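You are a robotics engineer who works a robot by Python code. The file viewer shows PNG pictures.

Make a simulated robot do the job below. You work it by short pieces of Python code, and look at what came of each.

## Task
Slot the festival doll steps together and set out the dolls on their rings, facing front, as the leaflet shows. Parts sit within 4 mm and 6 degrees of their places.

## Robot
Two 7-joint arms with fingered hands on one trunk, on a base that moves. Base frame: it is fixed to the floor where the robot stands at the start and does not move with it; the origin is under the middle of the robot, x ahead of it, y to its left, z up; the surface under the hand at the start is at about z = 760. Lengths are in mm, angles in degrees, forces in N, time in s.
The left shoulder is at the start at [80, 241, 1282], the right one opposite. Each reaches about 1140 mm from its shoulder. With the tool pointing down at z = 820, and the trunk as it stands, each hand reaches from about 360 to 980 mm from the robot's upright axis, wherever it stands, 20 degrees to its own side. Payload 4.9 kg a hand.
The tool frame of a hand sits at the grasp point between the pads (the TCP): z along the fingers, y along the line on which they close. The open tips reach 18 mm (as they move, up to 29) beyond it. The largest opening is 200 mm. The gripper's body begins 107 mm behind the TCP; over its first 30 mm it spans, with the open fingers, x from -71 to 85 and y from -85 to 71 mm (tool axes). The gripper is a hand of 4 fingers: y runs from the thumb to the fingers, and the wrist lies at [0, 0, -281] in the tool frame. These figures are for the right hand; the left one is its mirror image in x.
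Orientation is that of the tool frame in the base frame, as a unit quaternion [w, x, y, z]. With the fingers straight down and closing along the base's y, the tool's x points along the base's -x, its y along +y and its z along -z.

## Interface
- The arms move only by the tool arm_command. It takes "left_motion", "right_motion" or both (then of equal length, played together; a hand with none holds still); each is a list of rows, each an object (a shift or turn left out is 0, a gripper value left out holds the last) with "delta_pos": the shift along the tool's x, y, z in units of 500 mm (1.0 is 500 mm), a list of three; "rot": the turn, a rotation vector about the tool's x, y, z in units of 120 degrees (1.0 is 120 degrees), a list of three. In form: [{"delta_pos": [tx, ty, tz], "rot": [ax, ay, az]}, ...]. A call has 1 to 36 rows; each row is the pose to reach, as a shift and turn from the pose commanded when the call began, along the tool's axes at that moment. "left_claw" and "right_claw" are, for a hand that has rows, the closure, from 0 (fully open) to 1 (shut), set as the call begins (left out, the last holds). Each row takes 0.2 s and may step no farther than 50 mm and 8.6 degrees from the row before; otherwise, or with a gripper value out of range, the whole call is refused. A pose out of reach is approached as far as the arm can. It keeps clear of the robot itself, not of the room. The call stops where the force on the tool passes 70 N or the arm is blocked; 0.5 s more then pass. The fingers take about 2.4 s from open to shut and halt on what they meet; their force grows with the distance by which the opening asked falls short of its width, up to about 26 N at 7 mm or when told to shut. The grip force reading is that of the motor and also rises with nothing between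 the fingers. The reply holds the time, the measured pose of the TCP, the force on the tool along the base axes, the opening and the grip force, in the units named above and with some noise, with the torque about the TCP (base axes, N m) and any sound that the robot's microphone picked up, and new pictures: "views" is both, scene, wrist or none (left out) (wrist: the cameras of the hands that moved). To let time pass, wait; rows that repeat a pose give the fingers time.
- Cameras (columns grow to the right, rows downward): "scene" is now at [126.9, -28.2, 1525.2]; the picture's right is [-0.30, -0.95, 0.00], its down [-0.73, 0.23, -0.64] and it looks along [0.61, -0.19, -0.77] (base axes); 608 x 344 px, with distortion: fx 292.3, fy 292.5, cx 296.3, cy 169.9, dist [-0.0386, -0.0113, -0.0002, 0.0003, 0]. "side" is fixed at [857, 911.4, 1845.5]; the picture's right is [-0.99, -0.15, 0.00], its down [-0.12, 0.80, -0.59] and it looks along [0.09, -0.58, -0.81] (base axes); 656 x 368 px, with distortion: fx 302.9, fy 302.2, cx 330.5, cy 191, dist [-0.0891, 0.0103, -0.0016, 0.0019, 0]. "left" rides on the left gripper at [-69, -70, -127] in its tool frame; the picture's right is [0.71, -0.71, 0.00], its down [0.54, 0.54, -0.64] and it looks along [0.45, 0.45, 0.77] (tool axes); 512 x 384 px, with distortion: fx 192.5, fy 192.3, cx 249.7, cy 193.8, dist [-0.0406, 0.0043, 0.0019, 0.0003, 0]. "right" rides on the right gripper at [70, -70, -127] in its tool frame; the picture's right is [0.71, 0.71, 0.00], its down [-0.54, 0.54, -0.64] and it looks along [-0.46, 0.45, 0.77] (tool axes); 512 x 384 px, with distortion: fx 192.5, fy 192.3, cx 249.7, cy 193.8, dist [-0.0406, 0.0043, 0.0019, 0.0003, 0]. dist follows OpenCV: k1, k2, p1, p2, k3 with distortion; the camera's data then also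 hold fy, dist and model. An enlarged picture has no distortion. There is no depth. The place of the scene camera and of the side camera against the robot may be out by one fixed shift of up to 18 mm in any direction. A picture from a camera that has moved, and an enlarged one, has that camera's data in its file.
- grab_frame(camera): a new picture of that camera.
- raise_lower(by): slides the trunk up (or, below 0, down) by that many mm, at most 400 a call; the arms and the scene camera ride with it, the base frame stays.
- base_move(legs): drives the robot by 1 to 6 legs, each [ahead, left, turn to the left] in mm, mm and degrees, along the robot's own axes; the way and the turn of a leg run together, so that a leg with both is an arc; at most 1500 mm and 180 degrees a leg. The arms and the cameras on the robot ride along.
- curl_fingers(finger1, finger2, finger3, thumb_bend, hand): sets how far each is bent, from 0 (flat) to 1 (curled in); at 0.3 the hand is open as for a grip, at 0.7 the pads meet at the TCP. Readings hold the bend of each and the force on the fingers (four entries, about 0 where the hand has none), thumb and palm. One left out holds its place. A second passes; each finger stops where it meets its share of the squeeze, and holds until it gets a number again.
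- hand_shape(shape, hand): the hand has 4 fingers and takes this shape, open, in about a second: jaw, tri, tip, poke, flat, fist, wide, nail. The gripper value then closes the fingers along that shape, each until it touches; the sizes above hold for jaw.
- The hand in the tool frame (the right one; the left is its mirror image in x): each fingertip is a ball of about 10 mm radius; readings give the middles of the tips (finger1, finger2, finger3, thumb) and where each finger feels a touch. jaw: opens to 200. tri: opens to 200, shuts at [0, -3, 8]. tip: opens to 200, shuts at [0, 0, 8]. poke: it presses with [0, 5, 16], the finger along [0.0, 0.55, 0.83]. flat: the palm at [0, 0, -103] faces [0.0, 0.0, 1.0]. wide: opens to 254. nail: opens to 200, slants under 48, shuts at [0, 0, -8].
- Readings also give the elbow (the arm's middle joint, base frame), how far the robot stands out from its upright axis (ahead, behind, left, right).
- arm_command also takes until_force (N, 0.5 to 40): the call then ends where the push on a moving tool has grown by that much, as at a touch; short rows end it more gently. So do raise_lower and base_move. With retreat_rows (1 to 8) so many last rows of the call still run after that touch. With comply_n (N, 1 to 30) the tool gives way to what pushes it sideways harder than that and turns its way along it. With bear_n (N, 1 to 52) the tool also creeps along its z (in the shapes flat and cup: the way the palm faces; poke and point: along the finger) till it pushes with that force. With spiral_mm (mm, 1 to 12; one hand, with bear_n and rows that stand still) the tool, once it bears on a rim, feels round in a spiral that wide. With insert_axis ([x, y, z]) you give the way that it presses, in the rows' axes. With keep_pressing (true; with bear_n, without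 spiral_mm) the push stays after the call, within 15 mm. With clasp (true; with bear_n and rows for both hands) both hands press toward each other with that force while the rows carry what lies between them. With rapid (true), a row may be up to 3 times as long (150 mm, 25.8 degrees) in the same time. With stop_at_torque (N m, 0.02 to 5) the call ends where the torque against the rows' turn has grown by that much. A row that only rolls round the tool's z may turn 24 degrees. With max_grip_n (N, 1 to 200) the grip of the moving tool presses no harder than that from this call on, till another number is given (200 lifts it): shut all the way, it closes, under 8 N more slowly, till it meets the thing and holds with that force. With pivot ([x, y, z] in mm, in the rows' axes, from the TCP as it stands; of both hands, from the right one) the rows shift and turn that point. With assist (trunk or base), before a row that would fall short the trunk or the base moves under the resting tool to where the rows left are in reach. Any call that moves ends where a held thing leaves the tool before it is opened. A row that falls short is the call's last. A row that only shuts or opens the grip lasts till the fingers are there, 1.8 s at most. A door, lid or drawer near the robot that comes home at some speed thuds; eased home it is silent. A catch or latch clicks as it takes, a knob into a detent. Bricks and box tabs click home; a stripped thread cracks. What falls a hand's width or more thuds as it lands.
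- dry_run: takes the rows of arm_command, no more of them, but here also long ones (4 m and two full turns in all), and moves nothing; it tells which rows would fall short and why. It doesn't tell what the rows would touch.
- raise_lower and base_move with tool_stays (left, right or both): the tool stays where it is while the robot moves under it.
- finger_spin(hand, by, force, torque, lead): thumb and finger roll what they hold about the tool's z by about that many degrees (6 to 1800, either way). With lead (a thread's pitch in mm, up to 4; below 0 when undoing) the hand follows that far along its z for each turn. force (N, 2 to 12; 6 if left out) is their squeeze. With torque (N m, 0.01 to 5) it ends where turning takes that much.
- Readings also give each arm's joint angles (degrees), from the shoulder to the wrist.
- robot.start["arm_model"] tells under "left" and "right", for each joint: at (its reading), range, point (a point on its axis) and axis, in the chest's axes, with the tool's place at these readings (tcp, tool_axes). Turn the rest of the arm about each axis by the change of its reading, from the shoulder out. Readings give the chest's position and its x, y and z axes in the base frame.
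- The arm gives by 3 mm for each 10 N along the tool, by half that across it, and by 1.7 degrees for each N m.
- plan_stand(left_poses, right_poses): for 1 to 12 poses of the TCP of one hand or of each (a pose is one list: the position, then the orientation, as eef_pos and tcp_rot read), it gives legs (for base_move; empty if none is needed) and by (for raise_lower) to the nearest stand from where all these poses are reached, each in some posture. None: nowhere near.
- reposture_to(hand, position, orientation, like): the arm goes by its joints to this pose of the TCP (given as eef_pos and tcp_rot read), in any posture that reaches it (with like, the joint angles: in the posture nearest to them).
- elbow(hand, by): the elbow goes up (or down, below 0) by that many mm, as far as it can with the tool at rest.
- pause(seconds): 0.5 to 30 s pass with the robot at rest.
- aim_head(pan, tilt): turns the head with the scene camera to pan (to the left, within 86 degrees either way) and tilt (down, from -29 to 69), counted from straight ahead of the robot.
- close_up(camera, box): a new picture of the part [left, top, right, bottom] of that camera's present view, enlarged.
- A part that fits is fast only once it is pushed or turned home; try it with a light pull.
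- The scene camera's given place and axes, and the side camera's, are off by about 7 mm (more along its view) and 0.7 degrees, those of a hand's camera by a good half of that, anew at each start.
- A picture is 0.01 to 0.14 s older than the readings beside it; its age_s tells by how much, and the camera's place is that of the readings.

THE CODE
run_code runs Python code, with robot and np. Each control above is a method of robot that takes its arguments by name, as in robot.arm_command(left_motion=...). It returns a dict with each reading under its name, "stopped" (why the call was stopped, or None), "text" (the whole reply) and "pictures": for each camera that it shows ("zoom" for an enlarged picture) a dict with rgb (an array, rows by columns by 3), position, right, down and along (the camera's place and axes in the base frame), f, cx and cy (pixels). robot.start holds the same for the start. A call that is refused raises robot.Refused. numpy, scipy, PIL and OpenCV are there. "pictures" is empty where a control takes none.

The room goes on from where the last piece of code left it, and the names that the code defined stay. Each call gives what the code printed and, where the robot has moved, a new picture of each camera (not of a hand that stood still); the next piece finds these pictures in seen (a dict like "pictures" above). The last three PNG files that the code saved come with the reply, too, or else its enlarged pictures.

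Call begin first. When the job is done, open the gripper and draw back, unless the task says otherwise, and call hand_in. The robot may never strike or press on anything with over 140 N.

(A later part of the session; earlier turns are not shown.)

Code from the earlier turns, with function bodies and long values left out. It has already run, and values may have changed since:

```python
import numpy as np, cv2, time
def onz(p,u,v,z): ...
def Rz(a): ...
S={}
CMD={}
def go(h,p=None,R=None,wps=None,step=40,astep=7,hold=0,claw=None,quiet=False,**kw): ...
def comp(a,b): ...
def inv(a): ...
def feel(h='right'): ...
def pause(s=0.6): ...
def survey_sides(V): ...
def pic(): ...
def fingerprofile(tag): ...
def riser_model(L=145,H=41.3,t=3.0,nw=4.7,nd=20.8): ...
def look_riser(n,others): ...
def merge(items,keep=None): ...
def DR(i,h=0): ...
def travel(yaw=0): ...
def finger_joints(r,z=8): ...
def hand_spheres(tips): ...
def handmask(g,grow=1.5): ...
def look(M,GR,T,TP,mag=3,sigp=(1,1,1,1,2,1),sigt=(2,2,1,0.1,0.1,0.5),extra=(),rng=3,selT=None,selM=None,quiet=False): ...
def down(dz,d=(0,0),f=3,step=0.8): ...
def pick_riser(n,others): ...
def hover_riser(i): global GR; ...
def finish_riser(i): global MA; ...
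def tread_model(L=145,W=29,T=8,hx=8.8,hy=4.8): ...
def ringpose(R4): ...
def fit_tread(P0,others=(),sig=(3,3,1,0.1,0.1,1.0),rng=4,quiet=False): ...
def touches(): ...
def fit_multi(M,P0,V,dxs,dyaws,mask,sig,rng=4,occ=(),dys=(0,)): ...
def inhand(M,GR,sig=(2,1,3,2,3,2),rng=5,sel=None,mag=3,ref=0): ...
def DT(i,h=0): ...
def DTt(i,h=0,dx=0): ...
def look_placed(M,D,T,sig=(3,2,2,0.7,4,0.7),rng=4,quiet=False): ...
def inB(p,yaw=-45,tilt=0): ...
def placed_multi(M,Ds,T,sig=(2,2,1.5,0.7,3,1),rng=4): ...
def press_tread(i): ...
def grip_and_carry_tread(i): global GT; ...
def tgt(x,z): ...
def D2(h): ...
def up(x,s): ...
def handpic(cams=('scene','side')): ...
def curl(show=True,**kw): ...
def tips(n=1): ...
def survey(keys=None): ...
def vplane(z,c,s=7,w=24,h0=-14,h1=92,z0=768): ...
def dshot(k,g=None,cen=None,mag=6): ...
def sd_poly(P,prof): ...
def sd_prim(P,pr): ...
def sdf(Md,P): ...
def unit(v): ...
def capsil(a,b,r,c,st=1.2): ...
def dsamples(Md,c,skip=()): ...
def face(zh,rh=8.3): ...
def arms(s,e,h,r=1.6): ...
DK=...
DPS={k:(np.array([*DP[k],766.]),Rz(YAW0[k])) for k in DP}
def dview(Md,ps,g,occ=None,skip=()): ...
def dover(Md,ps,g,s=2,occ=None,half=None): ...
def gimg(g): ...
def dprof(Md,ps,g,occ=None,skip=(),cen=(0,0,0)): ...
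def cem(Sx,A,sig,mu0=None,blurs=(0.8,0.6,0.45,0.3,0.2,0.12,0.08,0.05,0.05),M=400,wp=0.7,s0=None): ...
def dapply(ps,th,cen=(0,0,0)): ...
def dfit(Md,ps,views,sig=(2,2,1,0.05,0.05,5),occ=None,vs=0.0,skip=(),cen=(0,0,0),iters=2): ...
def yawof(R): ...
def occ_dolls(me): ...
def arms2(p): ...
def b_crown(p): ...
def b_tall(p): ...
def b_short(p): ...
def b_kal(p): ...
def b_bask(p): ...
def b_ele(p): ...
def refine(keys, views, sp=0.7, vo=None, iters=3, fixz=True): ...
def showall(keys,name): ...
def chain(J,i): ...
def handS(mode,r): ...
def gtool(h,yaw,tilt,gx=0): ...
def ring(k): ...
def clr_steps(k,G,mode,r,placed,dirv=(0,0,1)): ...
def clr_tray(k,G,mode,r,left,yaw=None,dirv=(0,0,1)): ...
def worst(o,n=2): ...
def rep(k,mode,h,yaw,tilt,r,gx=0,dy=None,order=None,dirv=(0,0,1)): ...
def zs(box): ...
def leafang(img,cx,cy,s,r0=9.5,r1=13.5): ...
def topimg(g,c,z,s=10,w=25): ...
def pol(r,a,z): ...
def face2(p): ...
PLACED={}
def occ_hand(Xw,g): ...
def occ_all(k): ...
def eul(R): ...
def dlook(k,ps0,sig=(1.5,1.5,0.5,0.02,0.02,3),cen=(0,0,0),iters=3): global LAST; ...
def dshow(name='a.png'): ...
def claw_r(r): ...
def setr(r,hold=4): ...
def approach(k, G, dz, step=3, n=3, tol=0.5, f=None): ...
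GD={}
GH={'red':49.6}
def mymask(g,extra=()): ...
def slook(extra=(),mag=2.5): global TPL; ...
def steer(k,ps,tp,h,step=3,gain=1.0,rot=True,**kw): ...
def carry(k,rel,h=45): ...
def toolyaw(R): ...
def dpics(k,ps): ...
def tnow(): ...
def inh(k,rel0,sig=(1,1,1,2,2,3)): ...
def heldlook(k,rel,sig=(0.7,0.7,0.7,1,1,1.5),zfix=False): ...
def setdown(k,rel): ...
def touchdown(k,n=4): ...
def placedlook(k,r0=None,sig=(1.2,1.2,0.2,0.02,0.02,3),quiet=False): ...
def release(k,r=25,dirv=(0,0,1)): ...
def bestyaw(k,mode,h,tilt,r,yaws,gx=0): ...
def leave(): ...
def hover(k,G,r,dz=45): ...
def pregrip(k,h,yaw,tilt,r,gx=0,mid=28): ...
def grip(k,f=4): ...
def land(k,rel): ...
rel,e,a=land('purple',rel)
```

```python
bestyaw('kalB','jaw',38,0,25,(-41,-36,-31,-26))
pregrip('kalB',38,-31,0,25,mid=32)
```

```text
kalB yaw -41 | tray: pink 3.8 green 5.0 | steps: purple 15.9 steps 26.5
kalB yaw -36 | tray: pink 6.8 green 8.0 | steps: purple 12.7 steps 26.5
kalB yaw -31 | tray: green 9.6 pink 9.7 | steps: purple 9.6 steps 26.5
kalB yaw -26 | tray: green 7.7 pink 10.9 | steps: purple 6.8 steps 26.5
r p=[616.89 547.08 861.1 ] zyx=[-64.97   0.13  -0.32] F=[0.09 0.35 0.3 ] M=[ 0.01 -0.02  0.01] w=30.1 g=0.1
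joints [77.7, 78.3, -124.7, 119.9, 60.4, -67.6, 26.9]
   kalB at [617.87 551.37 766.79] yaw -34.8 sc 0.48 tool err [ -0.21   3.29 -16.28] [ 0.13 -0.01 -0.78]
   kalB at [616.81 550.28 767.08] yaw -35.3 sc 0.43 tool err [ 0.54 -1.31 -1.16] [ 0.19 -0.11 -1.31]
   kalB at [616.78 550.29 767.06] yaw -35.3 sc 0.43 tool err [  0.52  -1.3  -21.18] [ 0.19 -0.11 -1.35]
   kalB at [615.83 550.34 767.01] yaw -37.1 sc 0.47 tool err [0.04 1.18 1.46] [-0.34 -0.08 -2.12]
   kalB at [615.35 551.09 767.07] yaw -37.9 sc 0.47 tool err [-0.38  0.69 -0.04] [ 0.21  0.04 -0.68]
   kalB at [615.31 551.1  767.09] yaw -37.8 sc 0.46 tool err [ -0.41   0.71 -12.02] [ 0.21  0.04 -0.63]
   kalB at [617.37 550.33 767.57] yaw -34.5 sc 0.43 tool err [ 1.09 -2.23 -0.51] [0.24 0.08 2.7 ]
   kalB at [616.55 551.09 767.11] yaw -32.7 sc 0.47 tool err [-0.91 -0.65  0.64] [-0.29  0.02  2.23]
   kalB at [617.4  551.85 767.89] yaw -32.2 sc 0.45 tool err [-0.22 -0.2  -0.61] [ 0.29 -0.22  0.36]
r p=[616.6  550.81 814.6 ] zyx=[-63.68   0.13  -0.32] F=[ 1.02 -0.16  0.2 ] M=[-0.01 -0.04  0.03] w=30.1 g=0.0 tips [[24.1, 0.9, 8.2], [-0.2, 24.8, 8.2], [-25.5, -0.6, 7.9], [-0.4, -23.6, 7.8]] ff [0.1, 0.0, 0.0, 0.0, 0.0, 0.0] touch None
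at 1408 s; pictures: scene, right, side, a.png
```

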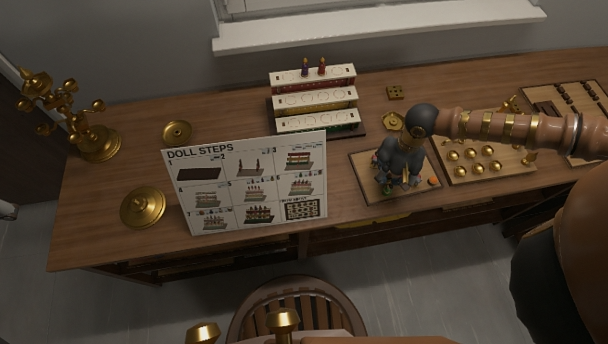

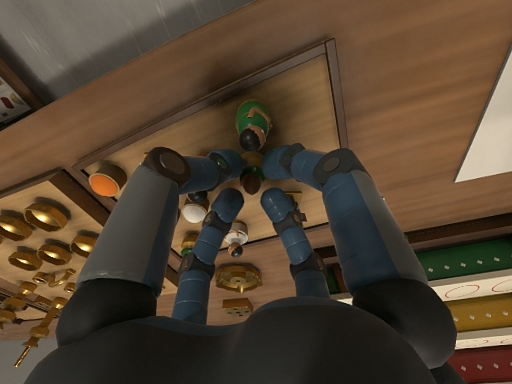

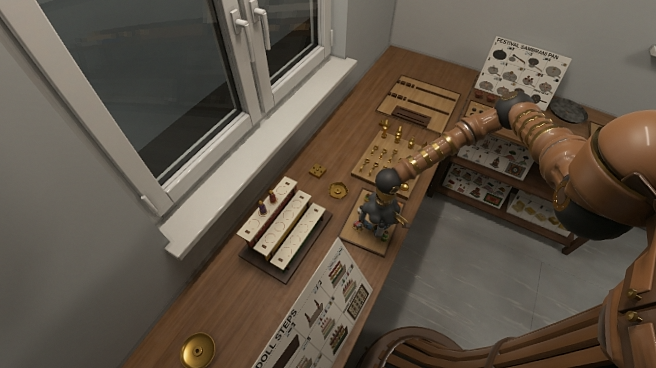

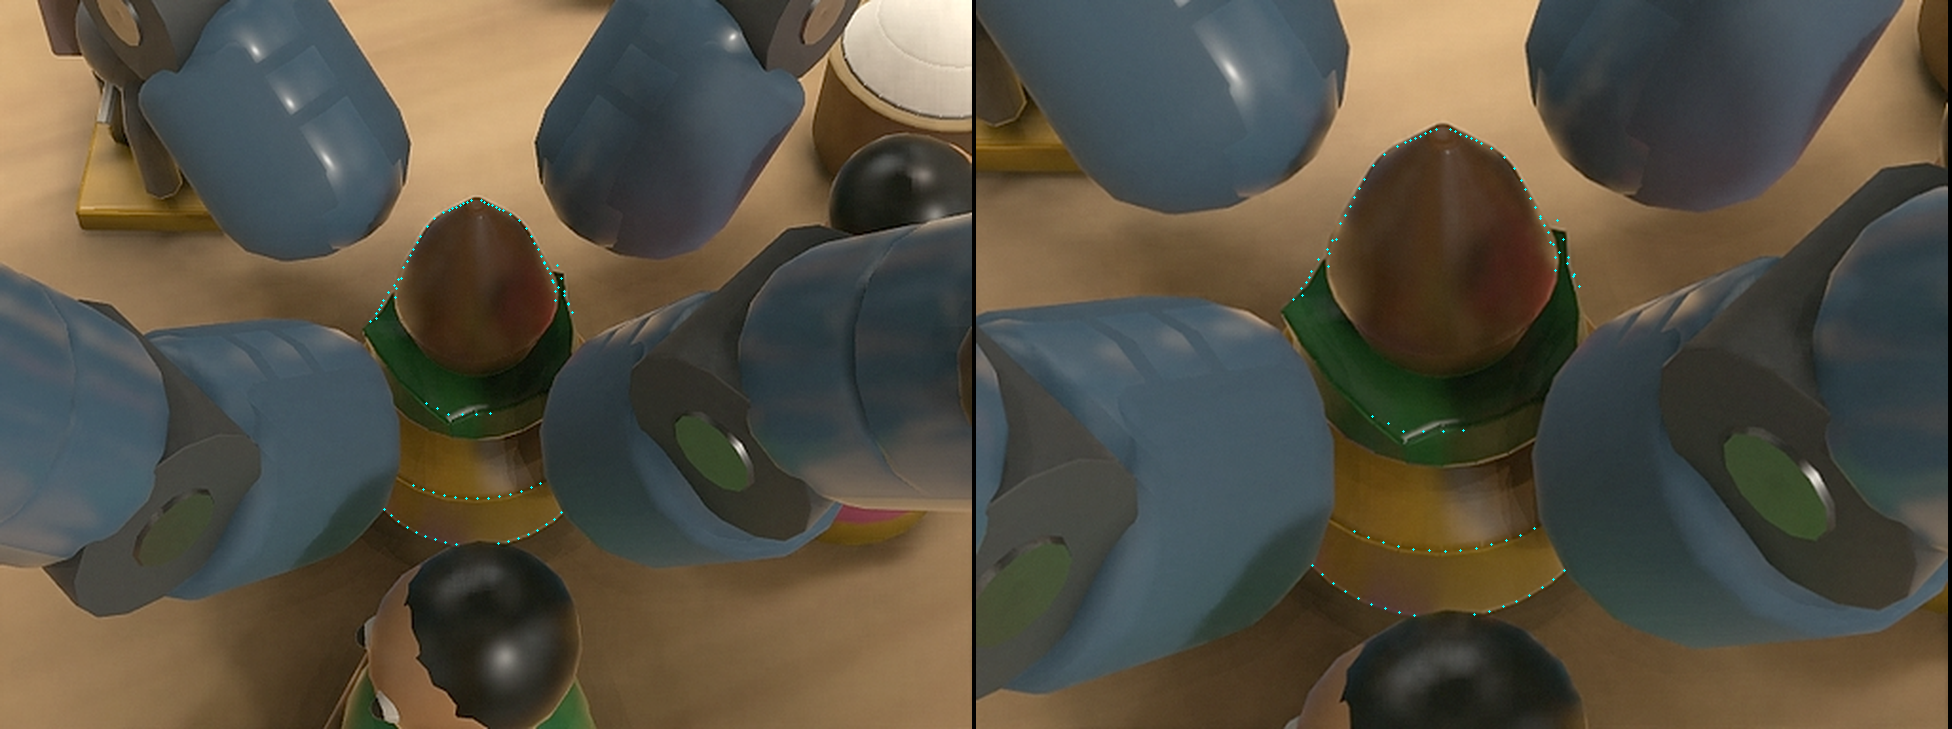

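```python
_dlook=dlook
def dlook(k,ps0,sig=(1.5,1.5,0.5,0.02,0.02,3),cen=(0,0,0),iters=3):
    sig=list(sig)
    if DK[k]=='kal': sig[5]=0.05
    return _dlook(k,ps0,sig,cen,iters)
DPS['kalB']=(DPS['kalB'][0],Rz(-33.5)); dlook('kalB',DPS['kalB'])
rel=grip('kalB'); feel()
```

```text
r p=[617.92 550.97 814.8 ] zyx=[-63.68   0.02  -0.36] F=[ 0.14 -0.38  2.3 ] M=[ 0.    0.   -0.01] w=13.8 g=4.2 tips [[17.2, 0.0, 8.7], [-0.4, 16.0, 8.5], [-16.2, -0.5, 8.4], [0.0, -17.1, 8.2]] ff [2.7, 5.9, 3.4, 0.0, 5.1, 0.1] touch [[9.4, 0.5, 8.5], [0.4, 9.8, 11.5], [-9.1, -0.9, 9.7], [0.3, -9.8, 8.8]]
   in hand: grip point [ 0.55 -0.42  8.66] doll rpy [ -0.51   0.26 -33.64] base z 779.9 sc 0.43
   in hand: grip point [ 0.56 -0.42  8.64] doll rpy [ -0.51   0.26 -33.64] base z 779.9 sc 0.43
r p=[618.64 550.17 826.3 ] zyx=[-63.68   0.13  -0.32] F=[0.39 0.68 0.3 ] M=[0.   0.   0.01] w=14.5 g=4.9 tips [[17.5, 0.0, 6.7], [-0.4, 16.0, 8.5], [-16.2, -0.5, 8.4], [0.0, -17.1, 8.2]] ff [1.8, 5.5, 2.7, 0.1, 5.4, 0.0] touch [[8.8, 1.4, 8.4], [-0.8, 9.2, 9.8], [-7.8, -0.7, 10.4], [1.1, -9.4, 8.8]]
at 1414 s; pictures: scene, right, side, b.png
```

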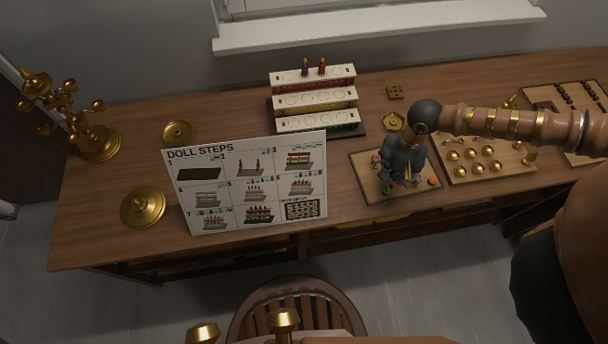

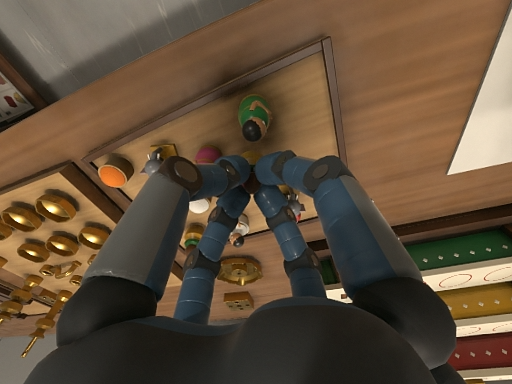

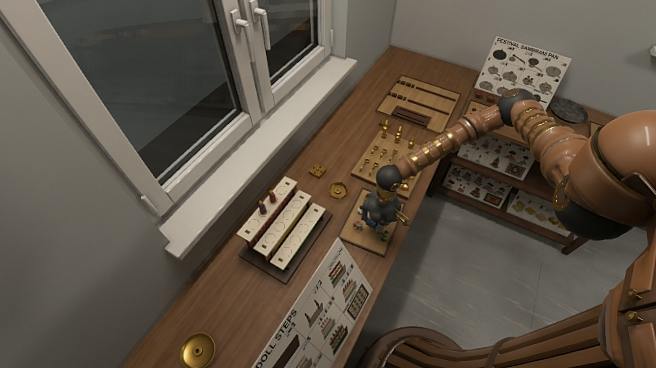

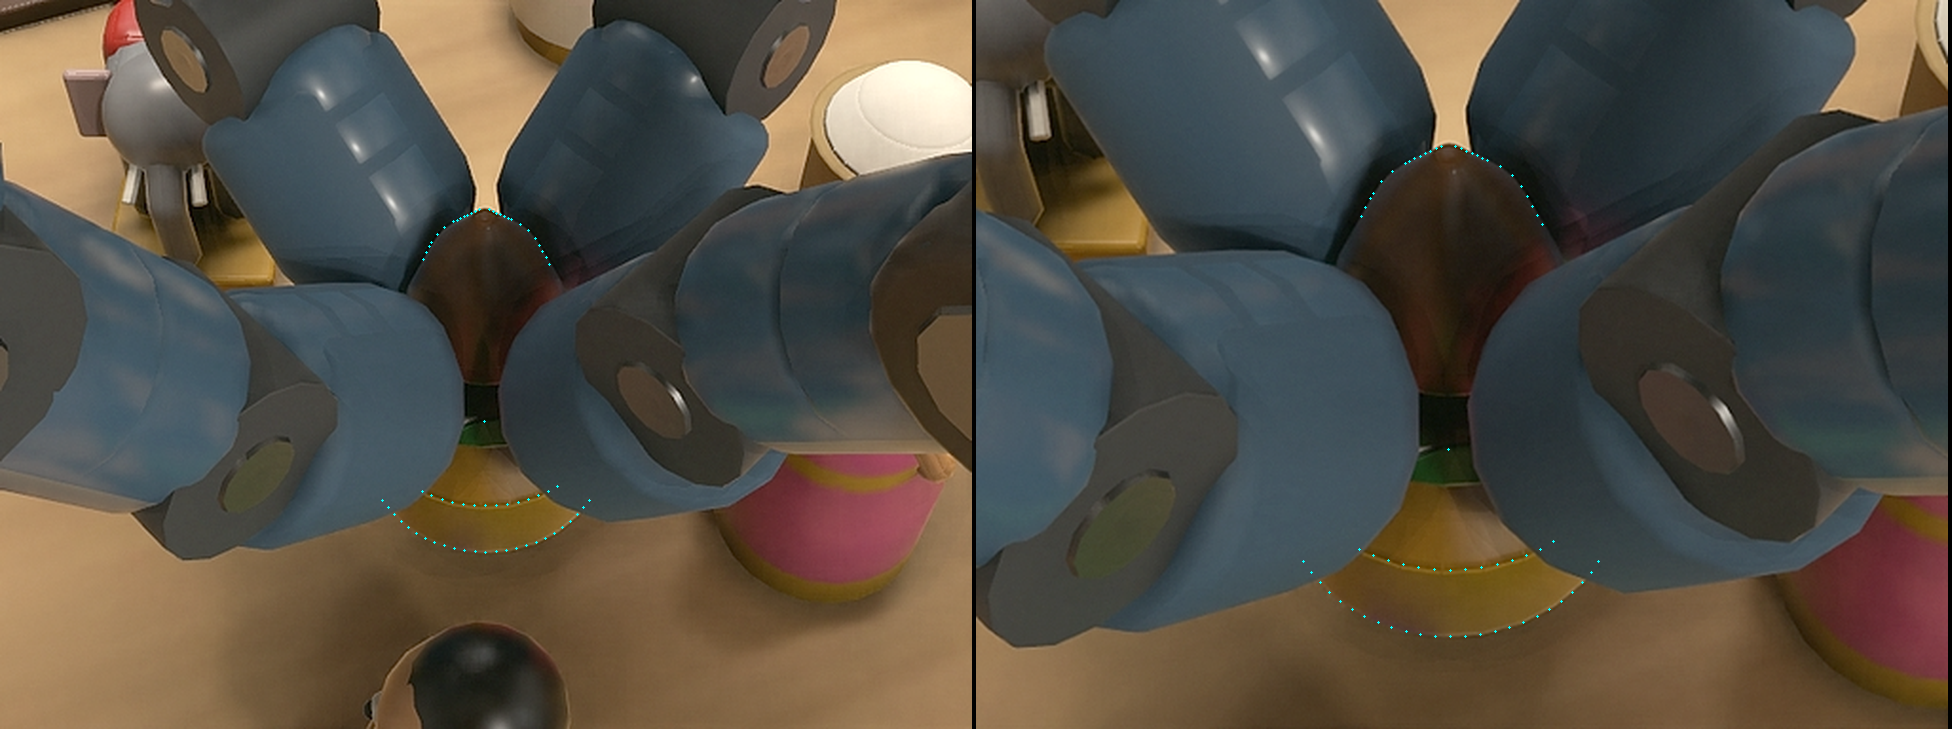

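```python
for i in range(3):
    pause(5); rel,ps,tool=inh('kalB',rel,sig=(0.7,0.7,0.7,1.5,1.5,1.5)); print(S['right_gripper_width'],S['right_finger forces'])
```

```text
in hand: grip point [ 0.56 -0.43  8.63] doll rpy [ -0.52   0.25 -33.64] base z 779.9 sc 0.43
14.5 [1.8, 5.4, 2.7, 0.1, 5.3, 0.0]
   in hand: grip point [ 0.56 -0.43  8.62] doll rpy [ -0.52   0.26 -33.64] base z 779.9 sc 0.44
14.5 [1.8, 5.5, 2.6, 0.0, 5.4, 0.1]
   in hand: grip point [ 0.57 -0.44  8.61] doll rpy [ -0.53   0.25 -33.64] base z 780.0 sc 0.44
14.5 [1.9, 5.5, 2.7, 0.0, 5.4, 0.0]
at 1429 s; pictures: scene, side, 2356_zoom.png, 2360_zoom.png, 2361_zoom.png
```

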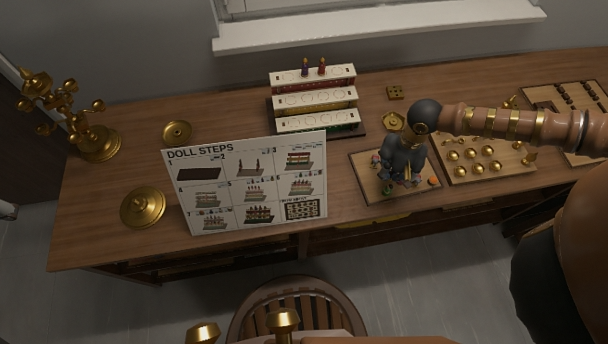

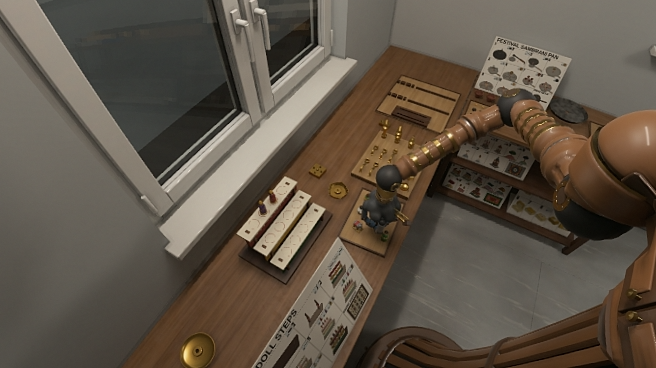

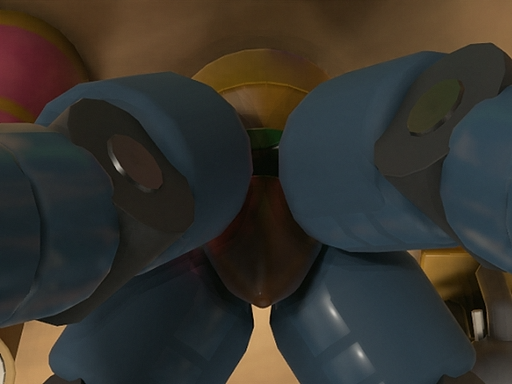

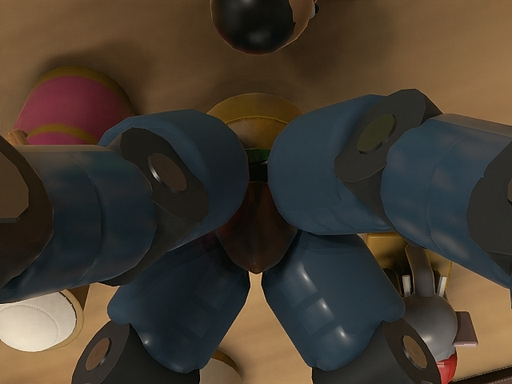

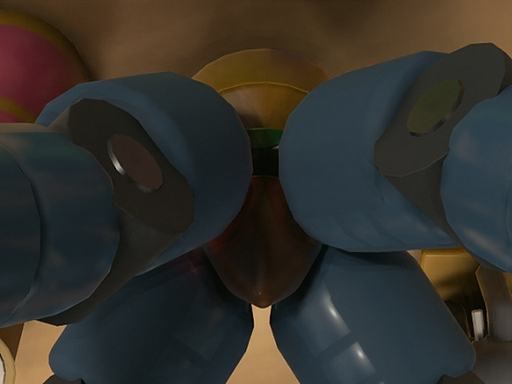

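```python
carry('kalB',rel); feel()
rel,e,a=land('kalB',rel)
if np.hypot(*e[:2])<2 and np.abs(a).max()<3: release('kalB')
```

```text
r p=[ 979.43  817.59 1013.9 ] zyx=[-31.18  -0.34  -0.03] F=[ 0.49  0.71 -0.4 ] M=[-0.01 -0.03 -0.04] w=14.6 g=3.9
r p=[ 979.43  817.59 1013.9 ] zyx=[-31.18  -0.34  -0.03] F=[ 0.49  0.71 -0.4 ] M=[-0.01 -0.03 -0.04] w=14.6 g=3.9 tips [[17.5, 0.0, 6.7], [-0.4, 16.0, 8.5], [-16.2, -0.5, 8.4], [0.0, -17.1, 8.2]] ff [1.8, 5.1, 2.4, 0.1, 4.9, 0.1] touch [[9.3, 0.1, 9.7], [0.6, 9.0, 9.2], [-7.4, -0.7, 9.9], [0.8, -9.6, 9.3]]
   in hand: grip point [ 0.52 -0.47  8.69] doll rpy [ 0.05 -0.34 -1.13] base z 966.1 sc 0.49
   vs ring [ 1.12 -1.65 44.56] rpy [ 0.   -0.36 -0.17] | steps [913.44 736.45 778.51] inl 0.94 n 1849
   in hand: grip point [ 0.52 -0.44  8.74] doll rpy [ 0.14  0.04 -1.16] base z 935.9 sc 0.48
   vs ring [ 0.31  0.55 13.03] rpy [ 0.12  0.04 -0.15] | steps [915.01 735.62 779.79] inl 0.95 n 1684
   in hand: grip point [ 0.49 -0.41  8.79] doll rpy [ 0.    0.19 -1.08] base z 926.7 sc 0.49
   vs ring [ 0.4  -1.33  4.77] rpy [ 0.02  0.13 -0.16] | steps [913.73 735.91 778.98] inl 0.95 n 1689
STOPPED: stopped in row 14 (right hand): the force on the tool changed by as much as was asked; the commanded pose now lies on the row's line, as far along as the tool got
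r p=[978.79 819.06 970.7 ] zyx=[-31.18  -0.23  -0.02] F=[ 0.26 -0.44  1.3 ] M=[ 0.01 -0.01 -0.01] w=14.6 g=4.0
   in hand: grip point [ 0.44 -0.41  8.84] doll rpy [ 0.05  0.11 -1.12] base z 922.0 sc 0.49
   (raw [ 0.01  0.27 -0.26] )
   vs ring [-0.16  0.23  0.  ] rpy [-0.01  0.03 -0.15] | steps [913.93 735.3  779.22] inl 0.94 n 1662
r p=[978.79 819.06 970.7 ] zyx=[-31.18  -0.23  -0.02] F=[ 0.26 -0.44  1.3 ] M=[ 0.01 -0.01 -0.01] w=14.6 g=4.0 tips [[17.5, 0.0, 6.7], [-0.4, 16.0, 8.5], [-16.2, -0.5, 8.4], [0.0, -17.1, 8.2]] ff [2.0, 5.7, 2.5, 0.0, 5.5, 0.0] touch [[8.4, 0.9, 9.7], [0.3, 9.4, 10.1], [-8.1, -0.5, 9.4], [0.8, -9.0, 10.5]]
   in hand: grip point [ 0.43 -0.41  8.85] doll rpy [ 0.04  0.13 -1.12] base z 922.0 sc 0.49
   (raw [-0.    0.26 -0.26] )
   vs ring [-0.17  0.22  0.  ] rpy [-0.02  0.05 -0.15] | steps [913.93 735.29 779.22] inl 0.94 n 1662
r p=[978.79 819.06 970.4 ] zyx=[-31.18  -0.23  -0.02] F=[ 0.76 -0.04  1.1 ] M=[-0.01 -0.01  0.03] w=28.8 g=0.1 tips [[25.2, -0.2, 8.2], [-0.2, 23.6, 7.6], [-24.3, 0.1, 8.5], [0.3, -23.5, 7.3]] ff [0.1, 0.0, 0.0, 0.1, 0.0, 0.0] touch None
PLACED kalB off ring [-0.19  0.21] (dz -0.1) yaw -0.0 sc 0.44 inl 0.94
PLACED kalB off ring [-0.22  0.1 ] (dz -0.0) yaw -0.0 sc 0.53 inl 0.93
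at 1460 s; pictures: scene, right, side, b.png, a.png
```

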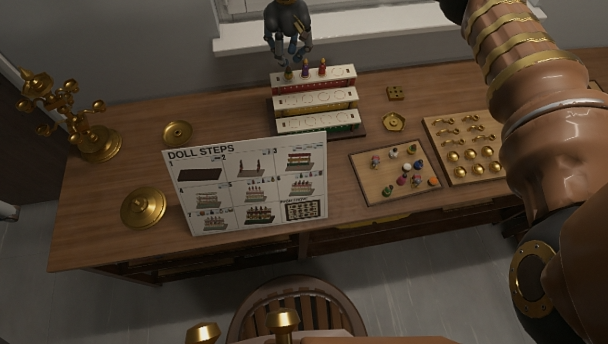

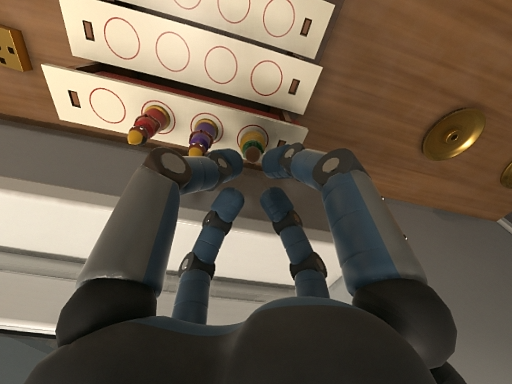

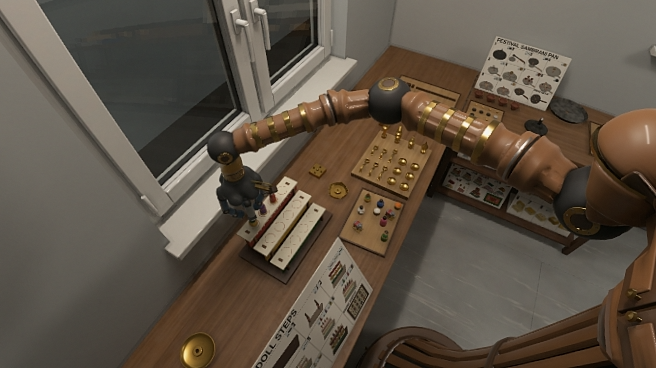

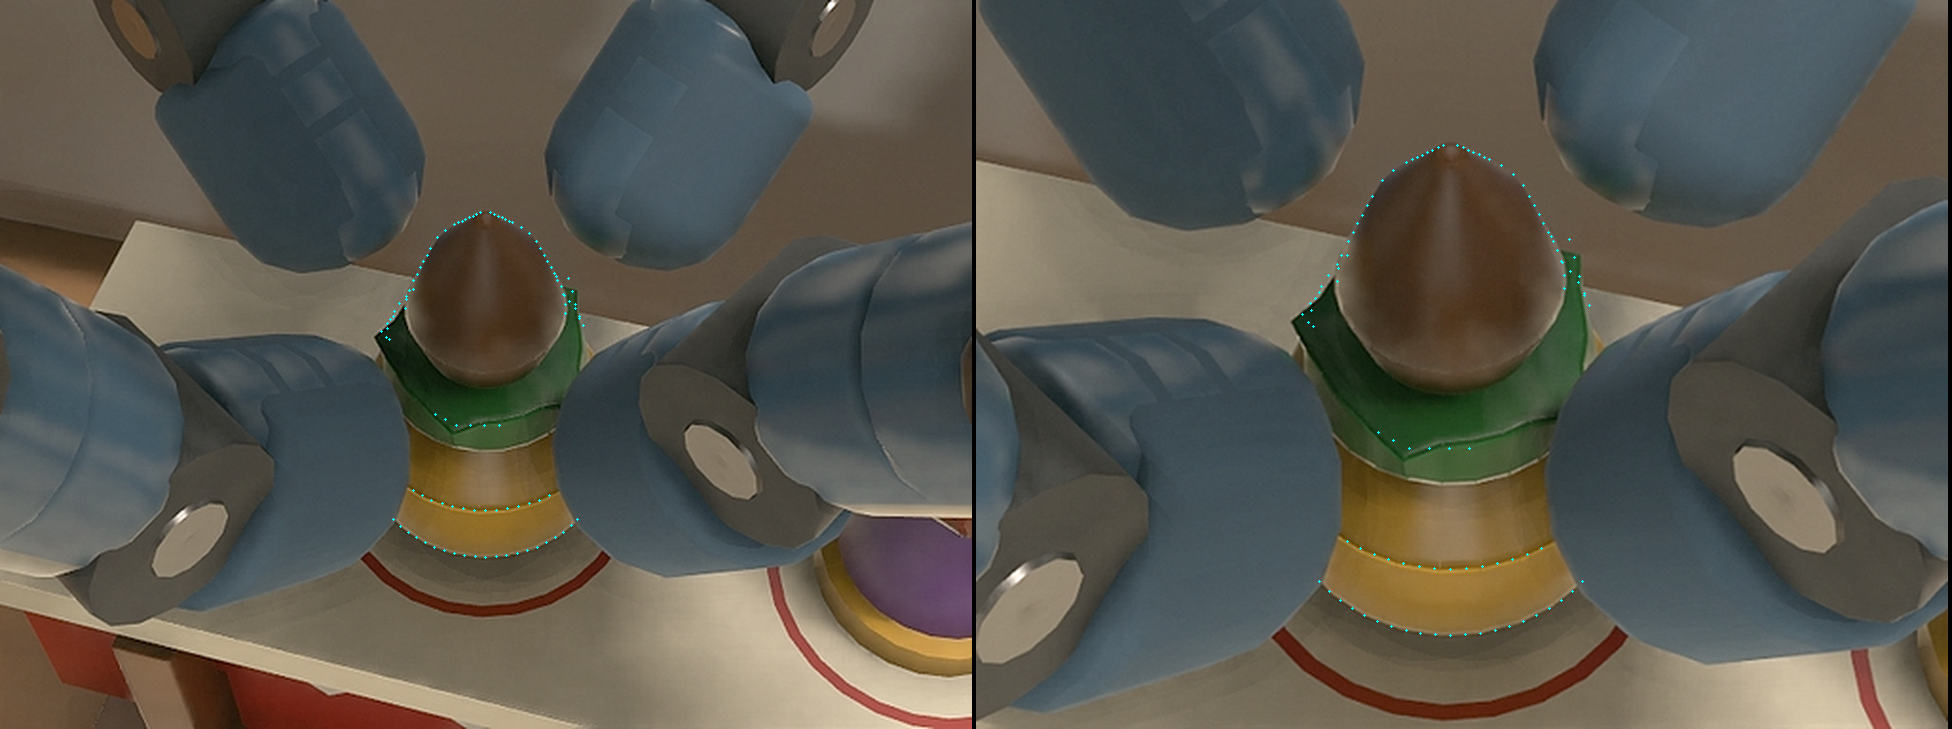

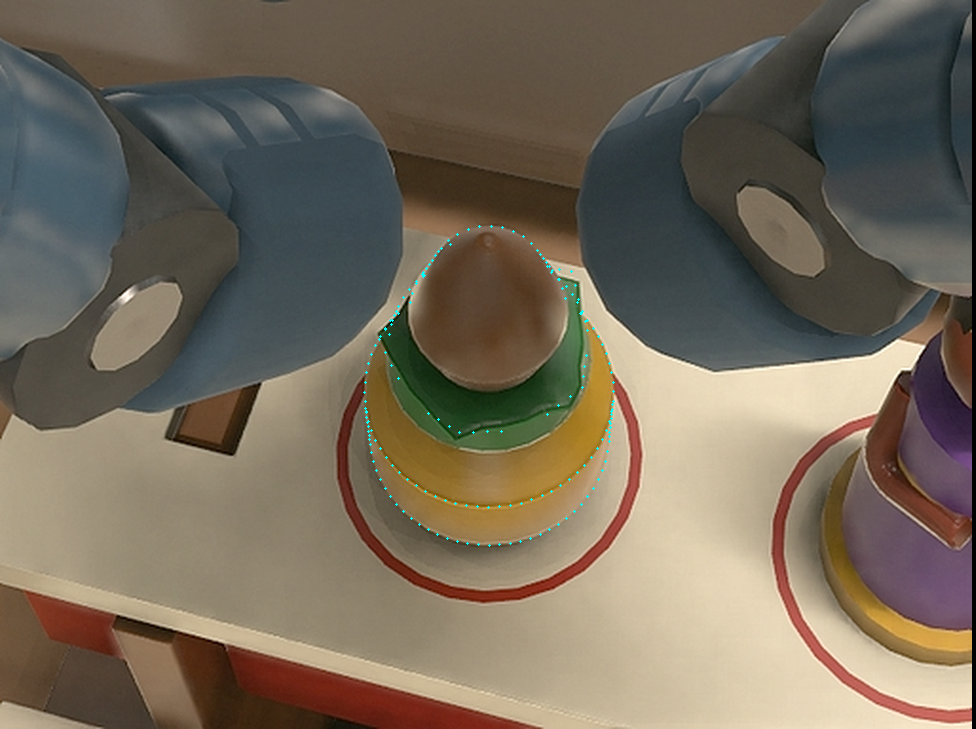

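```python
bestyaw('kalA','jaw',37,0,25,(-45,-35,-25))
ok=pregrip('kalA',37,-40,0,25,mid=32)
```

```text
kalA yaw -45 | tray: blue 9.9 white 15.6 | steps: red 18.3 steps 25.5
kalA yaw -35 | tray: blue 13.0 white 18.3 | steps: red 12.0 steps 25.5
kalA yaw -25 | tray: blue 17.2 white 22.2 | steps: red 6.0 steps 25.5
r p=[708.89 433.5  860.6 ] zyx=[-71.94   0.    -0.  ] F=[ 0.15  0.16 -0.8 ] M=[-0.02 -0.01  0.  ] w=28.8 g=0.0
joints [76.3, 79.0, -118.4, 100.1, 72.6, -64.7, 12.5]
   kalA at [708.69 432.05 767.09] yaw -31.9 sc 0.48 tool err [  0.38   0.52 -17.2 ] [-0.17  0.01 -0.11]
   kalA at [709.97 432.03 767.53] yaw -31.9 sc 0.42 tool err [ 0.6  -0.37  0.61] [ 0.01  0.01 -0.05]
   kalA at [709.96 432.   767.47] yaw -31.9 sc 0.42 tool err [  0.6   -0.4  -19.45] [ 0.01  0.01 -0.05]
   kalA at [708.16 433.27 766.67] yaw -31.9 sc 0.43 tool err [-0.35  1.58  0.65] [-0.09 -0.08 -0.02]
   kalA at [707.89 432.56 767.25] yaw -31.9 sc 0.44 tool err [-0.12  0.29 -1.09] [-0.04  0.05 -0.02]
   kalA at [707.9  432.54 767.21] yaw -31.9 sc 0.44 tool err [ -0.11   0.27 -13.13] [-0.04  0.05 -0.02]
   kalA at [708.78 432.18 767.21] yaw -31.9 sc 0.44 tool err [ 0.63 -0.79 -1.  ] [-0.13  0.   -0.01]
   kalA at [708.11 432.19 766.56] yaw -31.9 sc 0.42 tool err [-0.32  0.36  1.74] [-0.14 -0.04  0.01]
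   kalA at [708.19 432.81 766.57] yaw -31.9 sc 0.43 tool err [ 0.11 -0.05 -0.24] [-0.08  0.05 -0.05]
r p=[708.68 432.89 812.  ] zyx=[-71.94   0.    -0.  ] F=[-0.54  0.02  1.1 ] M=[ 0.    0.   -0.01] w=28.8 g=0.2 tips [[25.2, -0.2, 8.2], [-0.2, 23.6, 7.6], [-24.3, 0.1, 8.5], [0.3, -23.5, 7.3]] ff [0.0, 0.0, 0.0, 0.0, 0.0, 0.1] touch None
at 1482 s; pictures: scene, right, side, a.png
```

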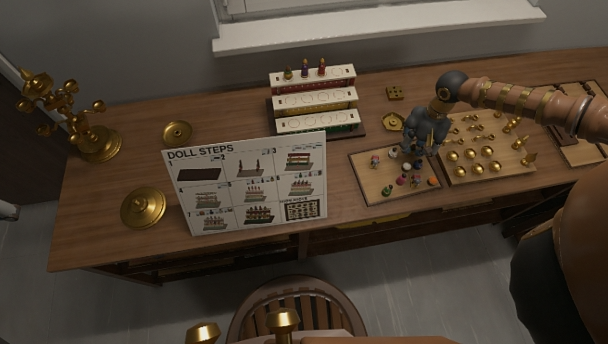

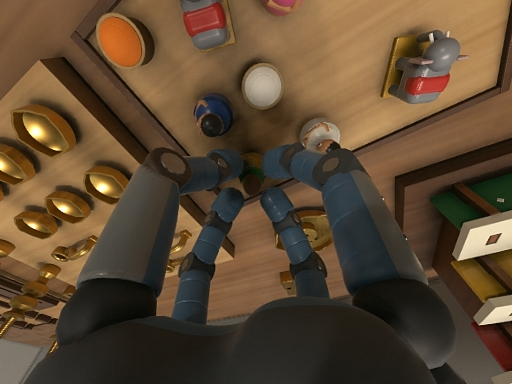

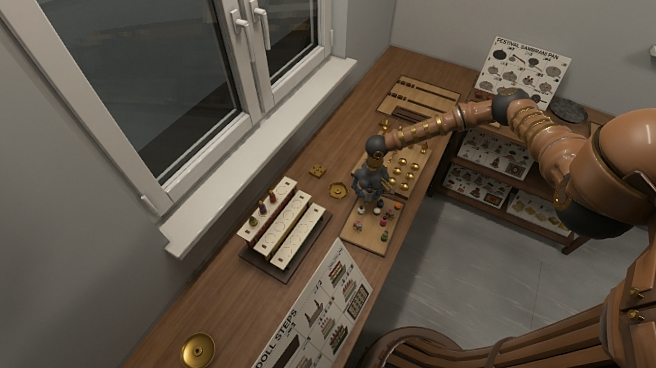

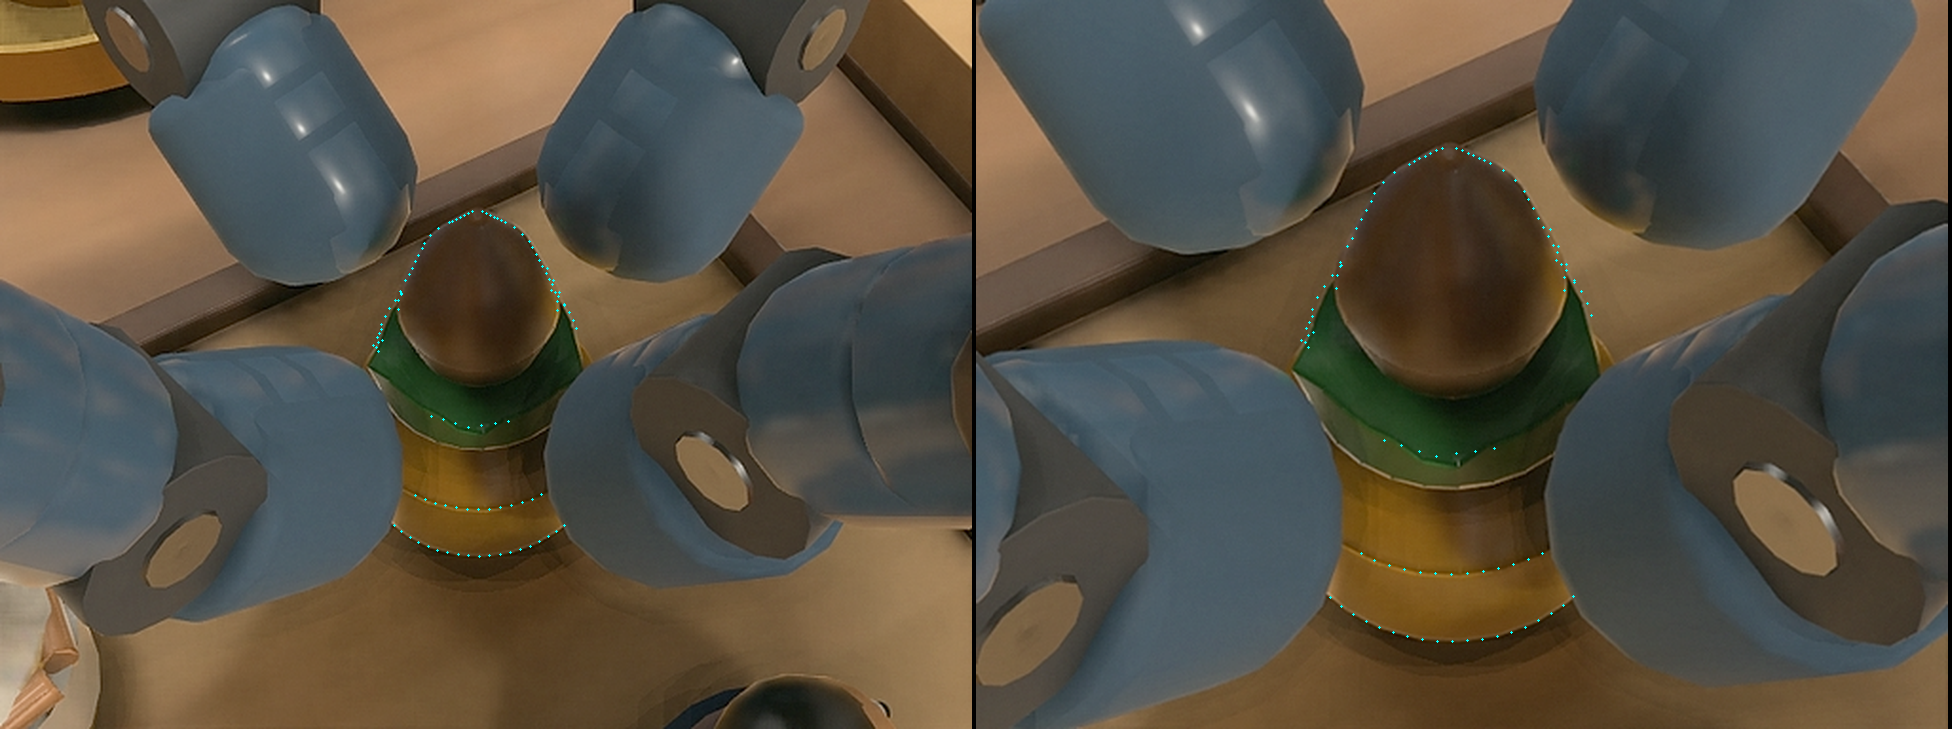

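```python
k,ps,Z,g=LAST; z=Z[1]
u=511-((1459-976)/1.9-0.5); v=383-(464/1.9-0.5)
P=np.array(onz(z,u,v,ps[0][2]+31.3)); d=P[:2]-ps[0][:2]; y=np.degrees(np.arctan2(-d[1],-d[0])); print(d,np.hypot(*d),y)
DPS['kalA']=(DPS['kalA'][0],Rz(y)); dlook('kalA',DPS['kalA'])
rel=grip('kalA'); pause(3); rel,ps,tool=inh('kalA',rel,sig=(0.7,0.7,0.7,1.5,1.5,1.5))
G=inv(rel); print('steps clearance',worst(clr_steps('kalA',G,'jaw',25,list(PLACED))))
assert 7<(rel[0]+rel[1]@np.array([0,0,37.]))[2]<10
carry('kalA',rel); feel()
rel,e,a=land('kalA',rel)
if np.hypot(*e[:2])<2 and np.abs(a).max()<3: release('kalA')
```

```text
[-11.62   5.31] 12.77539575860365 -24.53570073924138
r p=[708.83 433.37 813.3 ] zyx=[-71.94   0.    -0.  ] F=[ 0.29 -1.38  3.3 ] M=[ 0.04  0.01 -0.01] w=17.3 g=4.2 tips [[17.3, -0.6, 6.1], [-0.6, 16.5, 7.4], [-17.0, 0.5, 7.1], [0.5, -16.9, 8.7]] ff [2.9, 2.2, 4.1, 0.0, 2.8, 0.0] touch [[9.7, 1.0, 11.2], [-0.1, 10.6, 10.0], [-11.1, 0.1, 12.1], [0.1, -9.3, 8.6]]
   in hand: grip point [0.66 0.02 8.37] doll rpy [ -0.77   0.38 -24.51] base z 780.6 sc 0.47
   in hand: grip point [0.65 0.03 8.38] doll rpy [ -0.77   0.4  -24.52] base z 780.6 sc 0.49
   in hand: grip point [0.58 0.04 8.49] doll rpy [ -0.89   0.54 -24.52] base z 780.5 sc 0.49
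steps clearance red 18.2 steps 25.5
STOPPED: stopped in row 9 (right hand): the held thing left the tool; the commanded pose is now the measured one
r p=[ 973.24  651.88 1015.3 ] zyx=[-48.3   -0.92   0.83] F=[-0.06 -0.13  0.6 ] M=[-0.03  0.02  0.02] w=0.0 g=4.0
r p=[ 973.24  651.88 1015.3 ] zyx=[-48.3   -0.92   0.83] F=[-0.06 -0.13  0.6 ] M=[-0.03  0.02  0.02] w=0.0 g=4.0 tips [[11.0, -0.6, 10.3], [0.3, 10.8, 10.5], [-10.4, 0.2, 9.6], [-0.3, -9.7, 10.2]] ff [0.0, 0.1, 0.1, 0.1, 0.1, 0.0] touch None
   in hand: grip point [ 0.94 -0.98  9.01] doll rpy [-0.4   0.06 -0.98] base z 968.0 sc 0.05
   vs ring [-2.46  0.29 45.78] rpy [-0.27  0.06  0.02] | steps [913.19 735.93 778.99] inl 0.89 n 1953
   in hand: grip point [ 0.97 -1.03  9.04] doll rpy [-0.18  0.08 -0.96] base z 936.9 sc 0.02
   vs ring [-1.79 -0.4  14.05] rpy [-0.24  0.11  0.02] | steps [914.38 735.45 779.86] inl 0.87 n 1815
   in hand: grip point [ 0.97 -1.22  9.13] doll rpy [-0.4   0.06 -0.94] base z 925.8 sc 0.02
   vs ring [ 1.23 -0.87  2.8 ] rpy [-0.32  0.11  0.02] | steps [913.14 736.19 779.82] inl 0.91 n 1781
r p=[975.91 651.26 967.5 ] zyx=[-48.3   -0.92   0.83] F=[-0.01  0.32 -0.1 ] M=[-0.03 -0.04  0.03] w=0.0 g=3.9
   in hand: grip point [ 0.82 -1.31  9.11] doll rpy [-0.44  0.11 -0.97] base z 922.6 sc 0.02
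   (raw [ 0.32 -1.03 -0.88] )
   vs ring [-0.28 -1.02  0.  ] rpy [-0.37  0.09  0.02] | steps [914.2  735.51 780.43] inl 0.89 n 1731
r p=[975.91 651.26 967.5 ] zyx=[-48.3   -0.92   0.83] F=[-0.01  0.32 -0.1 ] M=[-0.03 -0.04  0.03] w=0.0 g=3.9 tips [[11.0, -0.6, 10.3], [0.3, 10.8, 10.5], [-10.4, 0.2, 9.6], [-0.3, -9.7, 10.2]] ff [0.1, 0.1, 0.0, 0.0, 0.0, 0.0] touch None
r p=[977.17 650.44 967.8 ] zyx=[-48.3   -0.92   0.83] F=[ 0.21 -0.88  0.6 ] M=[-0.01  0.01  0.  ] w=0.0 g=4.1
   mean F [-0.11, 0.14, -0.08]
r p=[976.77 649.76 965.7 ] zyx=[-48.3   -0.92   0.83] F=[-0.26  0.12 -0.3 ] M=[-0.03  0.01  0.  ] w=0.0 g=4.1
   mean F [0.02, -0.11, 0.35]
r p=[976.42 650.16 963.8 ] zyx=[-48.3   -0.92   0.83] F=[-0.37 -0.45 -0.5 ] M=[ 0.02  0.02 -0.03] w=0.0 g=4.3
   mean F [0.07, -0.06, 0.13]
   in hand: grip point [ 0.72 -1.29  9.04] doll rpy [-0.35  0.02 -1.  ] base z 918.3 sc 0.02
   (raw [ 0.59 -0.81 -4.91] )
   vs ring [-2.73 -0.74  0.  ] rpy [-0.35  0.1   0.01] | steps [914.56 735.48 780.11] inl 0.88 n 1718
r p=[977.86 651.75 965.3 ] zyx=[-48.3   -0.92   0.83] F=[-0.31 -0.32 -0.4 ] M=[-0.03 -0.   -0.01] w=0.0 g=4.4
r p=[979.98 650.61 963.  ] zyx=[-48.3   -0.92   0.83] F=[-0.66 -0.24  0.2 ] M=[-0.01  0.01 -0.01] w=0.0 g=3.9
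   mean F [0.11, 0.1, 0.11]
r p=[980.   651.15 962.1 ] zyx=[-48.3   -0.92   0.83] F=[-0.2   0.25  0.1 ] M=[-0.01  0.03 -0.02] w=0.0 g=4.1
   mean F [0.0, 0.3, 0.07]
r p=[977.65 651.15 962.7 ] zyx=[-48.3   -0.92   0.83] F=[-0.16  0.15  0.  ] M=[0.   0.02 0.01] w=0.0 g=4.1
   mean F [-0.06, -0.17, 0.14]
   in hand: grip point [ 0.52 -1.34  8.95] doll rpy [-0.51  0.11 -0.97] base z 914.6 sc 0.03
   (raw [ 2.52 -0.1  -7.55] )
   vs ring [-2.59  0.02  0.  ] rpy [-0.48  0.16  0.03] | steps [914.42 735.96 779.04] inl 0.91 n 1725
r p=[982.25 650.8  962.2 ] zyx=[-48.3   -0.92   0.83] F=[-0.21  0.56  0.1 ] M=[ 0.03  0.04 -0.05] w=0.0 g=3.8
r p=[982.22 650.89 962.1 ] zyx=[-48.3   -0.92   0.83] F=[ 0.08  0.67 -1.  ] M=[-0.01  0.01  0.02] w=0.0 g=3.9
   mean F [0.28, 0.14, -0.24]
r p=[979.39 650.18 960.5 ] zyx=[-48.3   -0.92   0.83] F=[-0.19 -0.07  0.1 ] M=[-0.04  0.03 -0.01] w=0.0 g=3.7
   mean F [0.01, 0.02, 0.29]
r p=[981.72 649.33 957.2 ] zyx=[-48.3   -0.92   0.83] F=[ 0.47  0.17 -1.  ] M=[-0.03 -0.03 -0.01] w=0.0 g=4.2
   mean F [0.28, 0.17, -0.12]
   in hand: grip point [ 0.64 -1.47  9.  ] doll rpy [-0.54  0.37 -1.  ] base z 912.3 sc 0.03
   (raw [  4.78  -1.03 -10.5 ] )
   vs ring [-2.29 -0.86  0.  ] rpy [-0.47  0.39  0.02] | steps [915.39 735.79 779.64] inl 0.93 n 1679
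at 1544 s; pictures: scene, right, side, b.png
```

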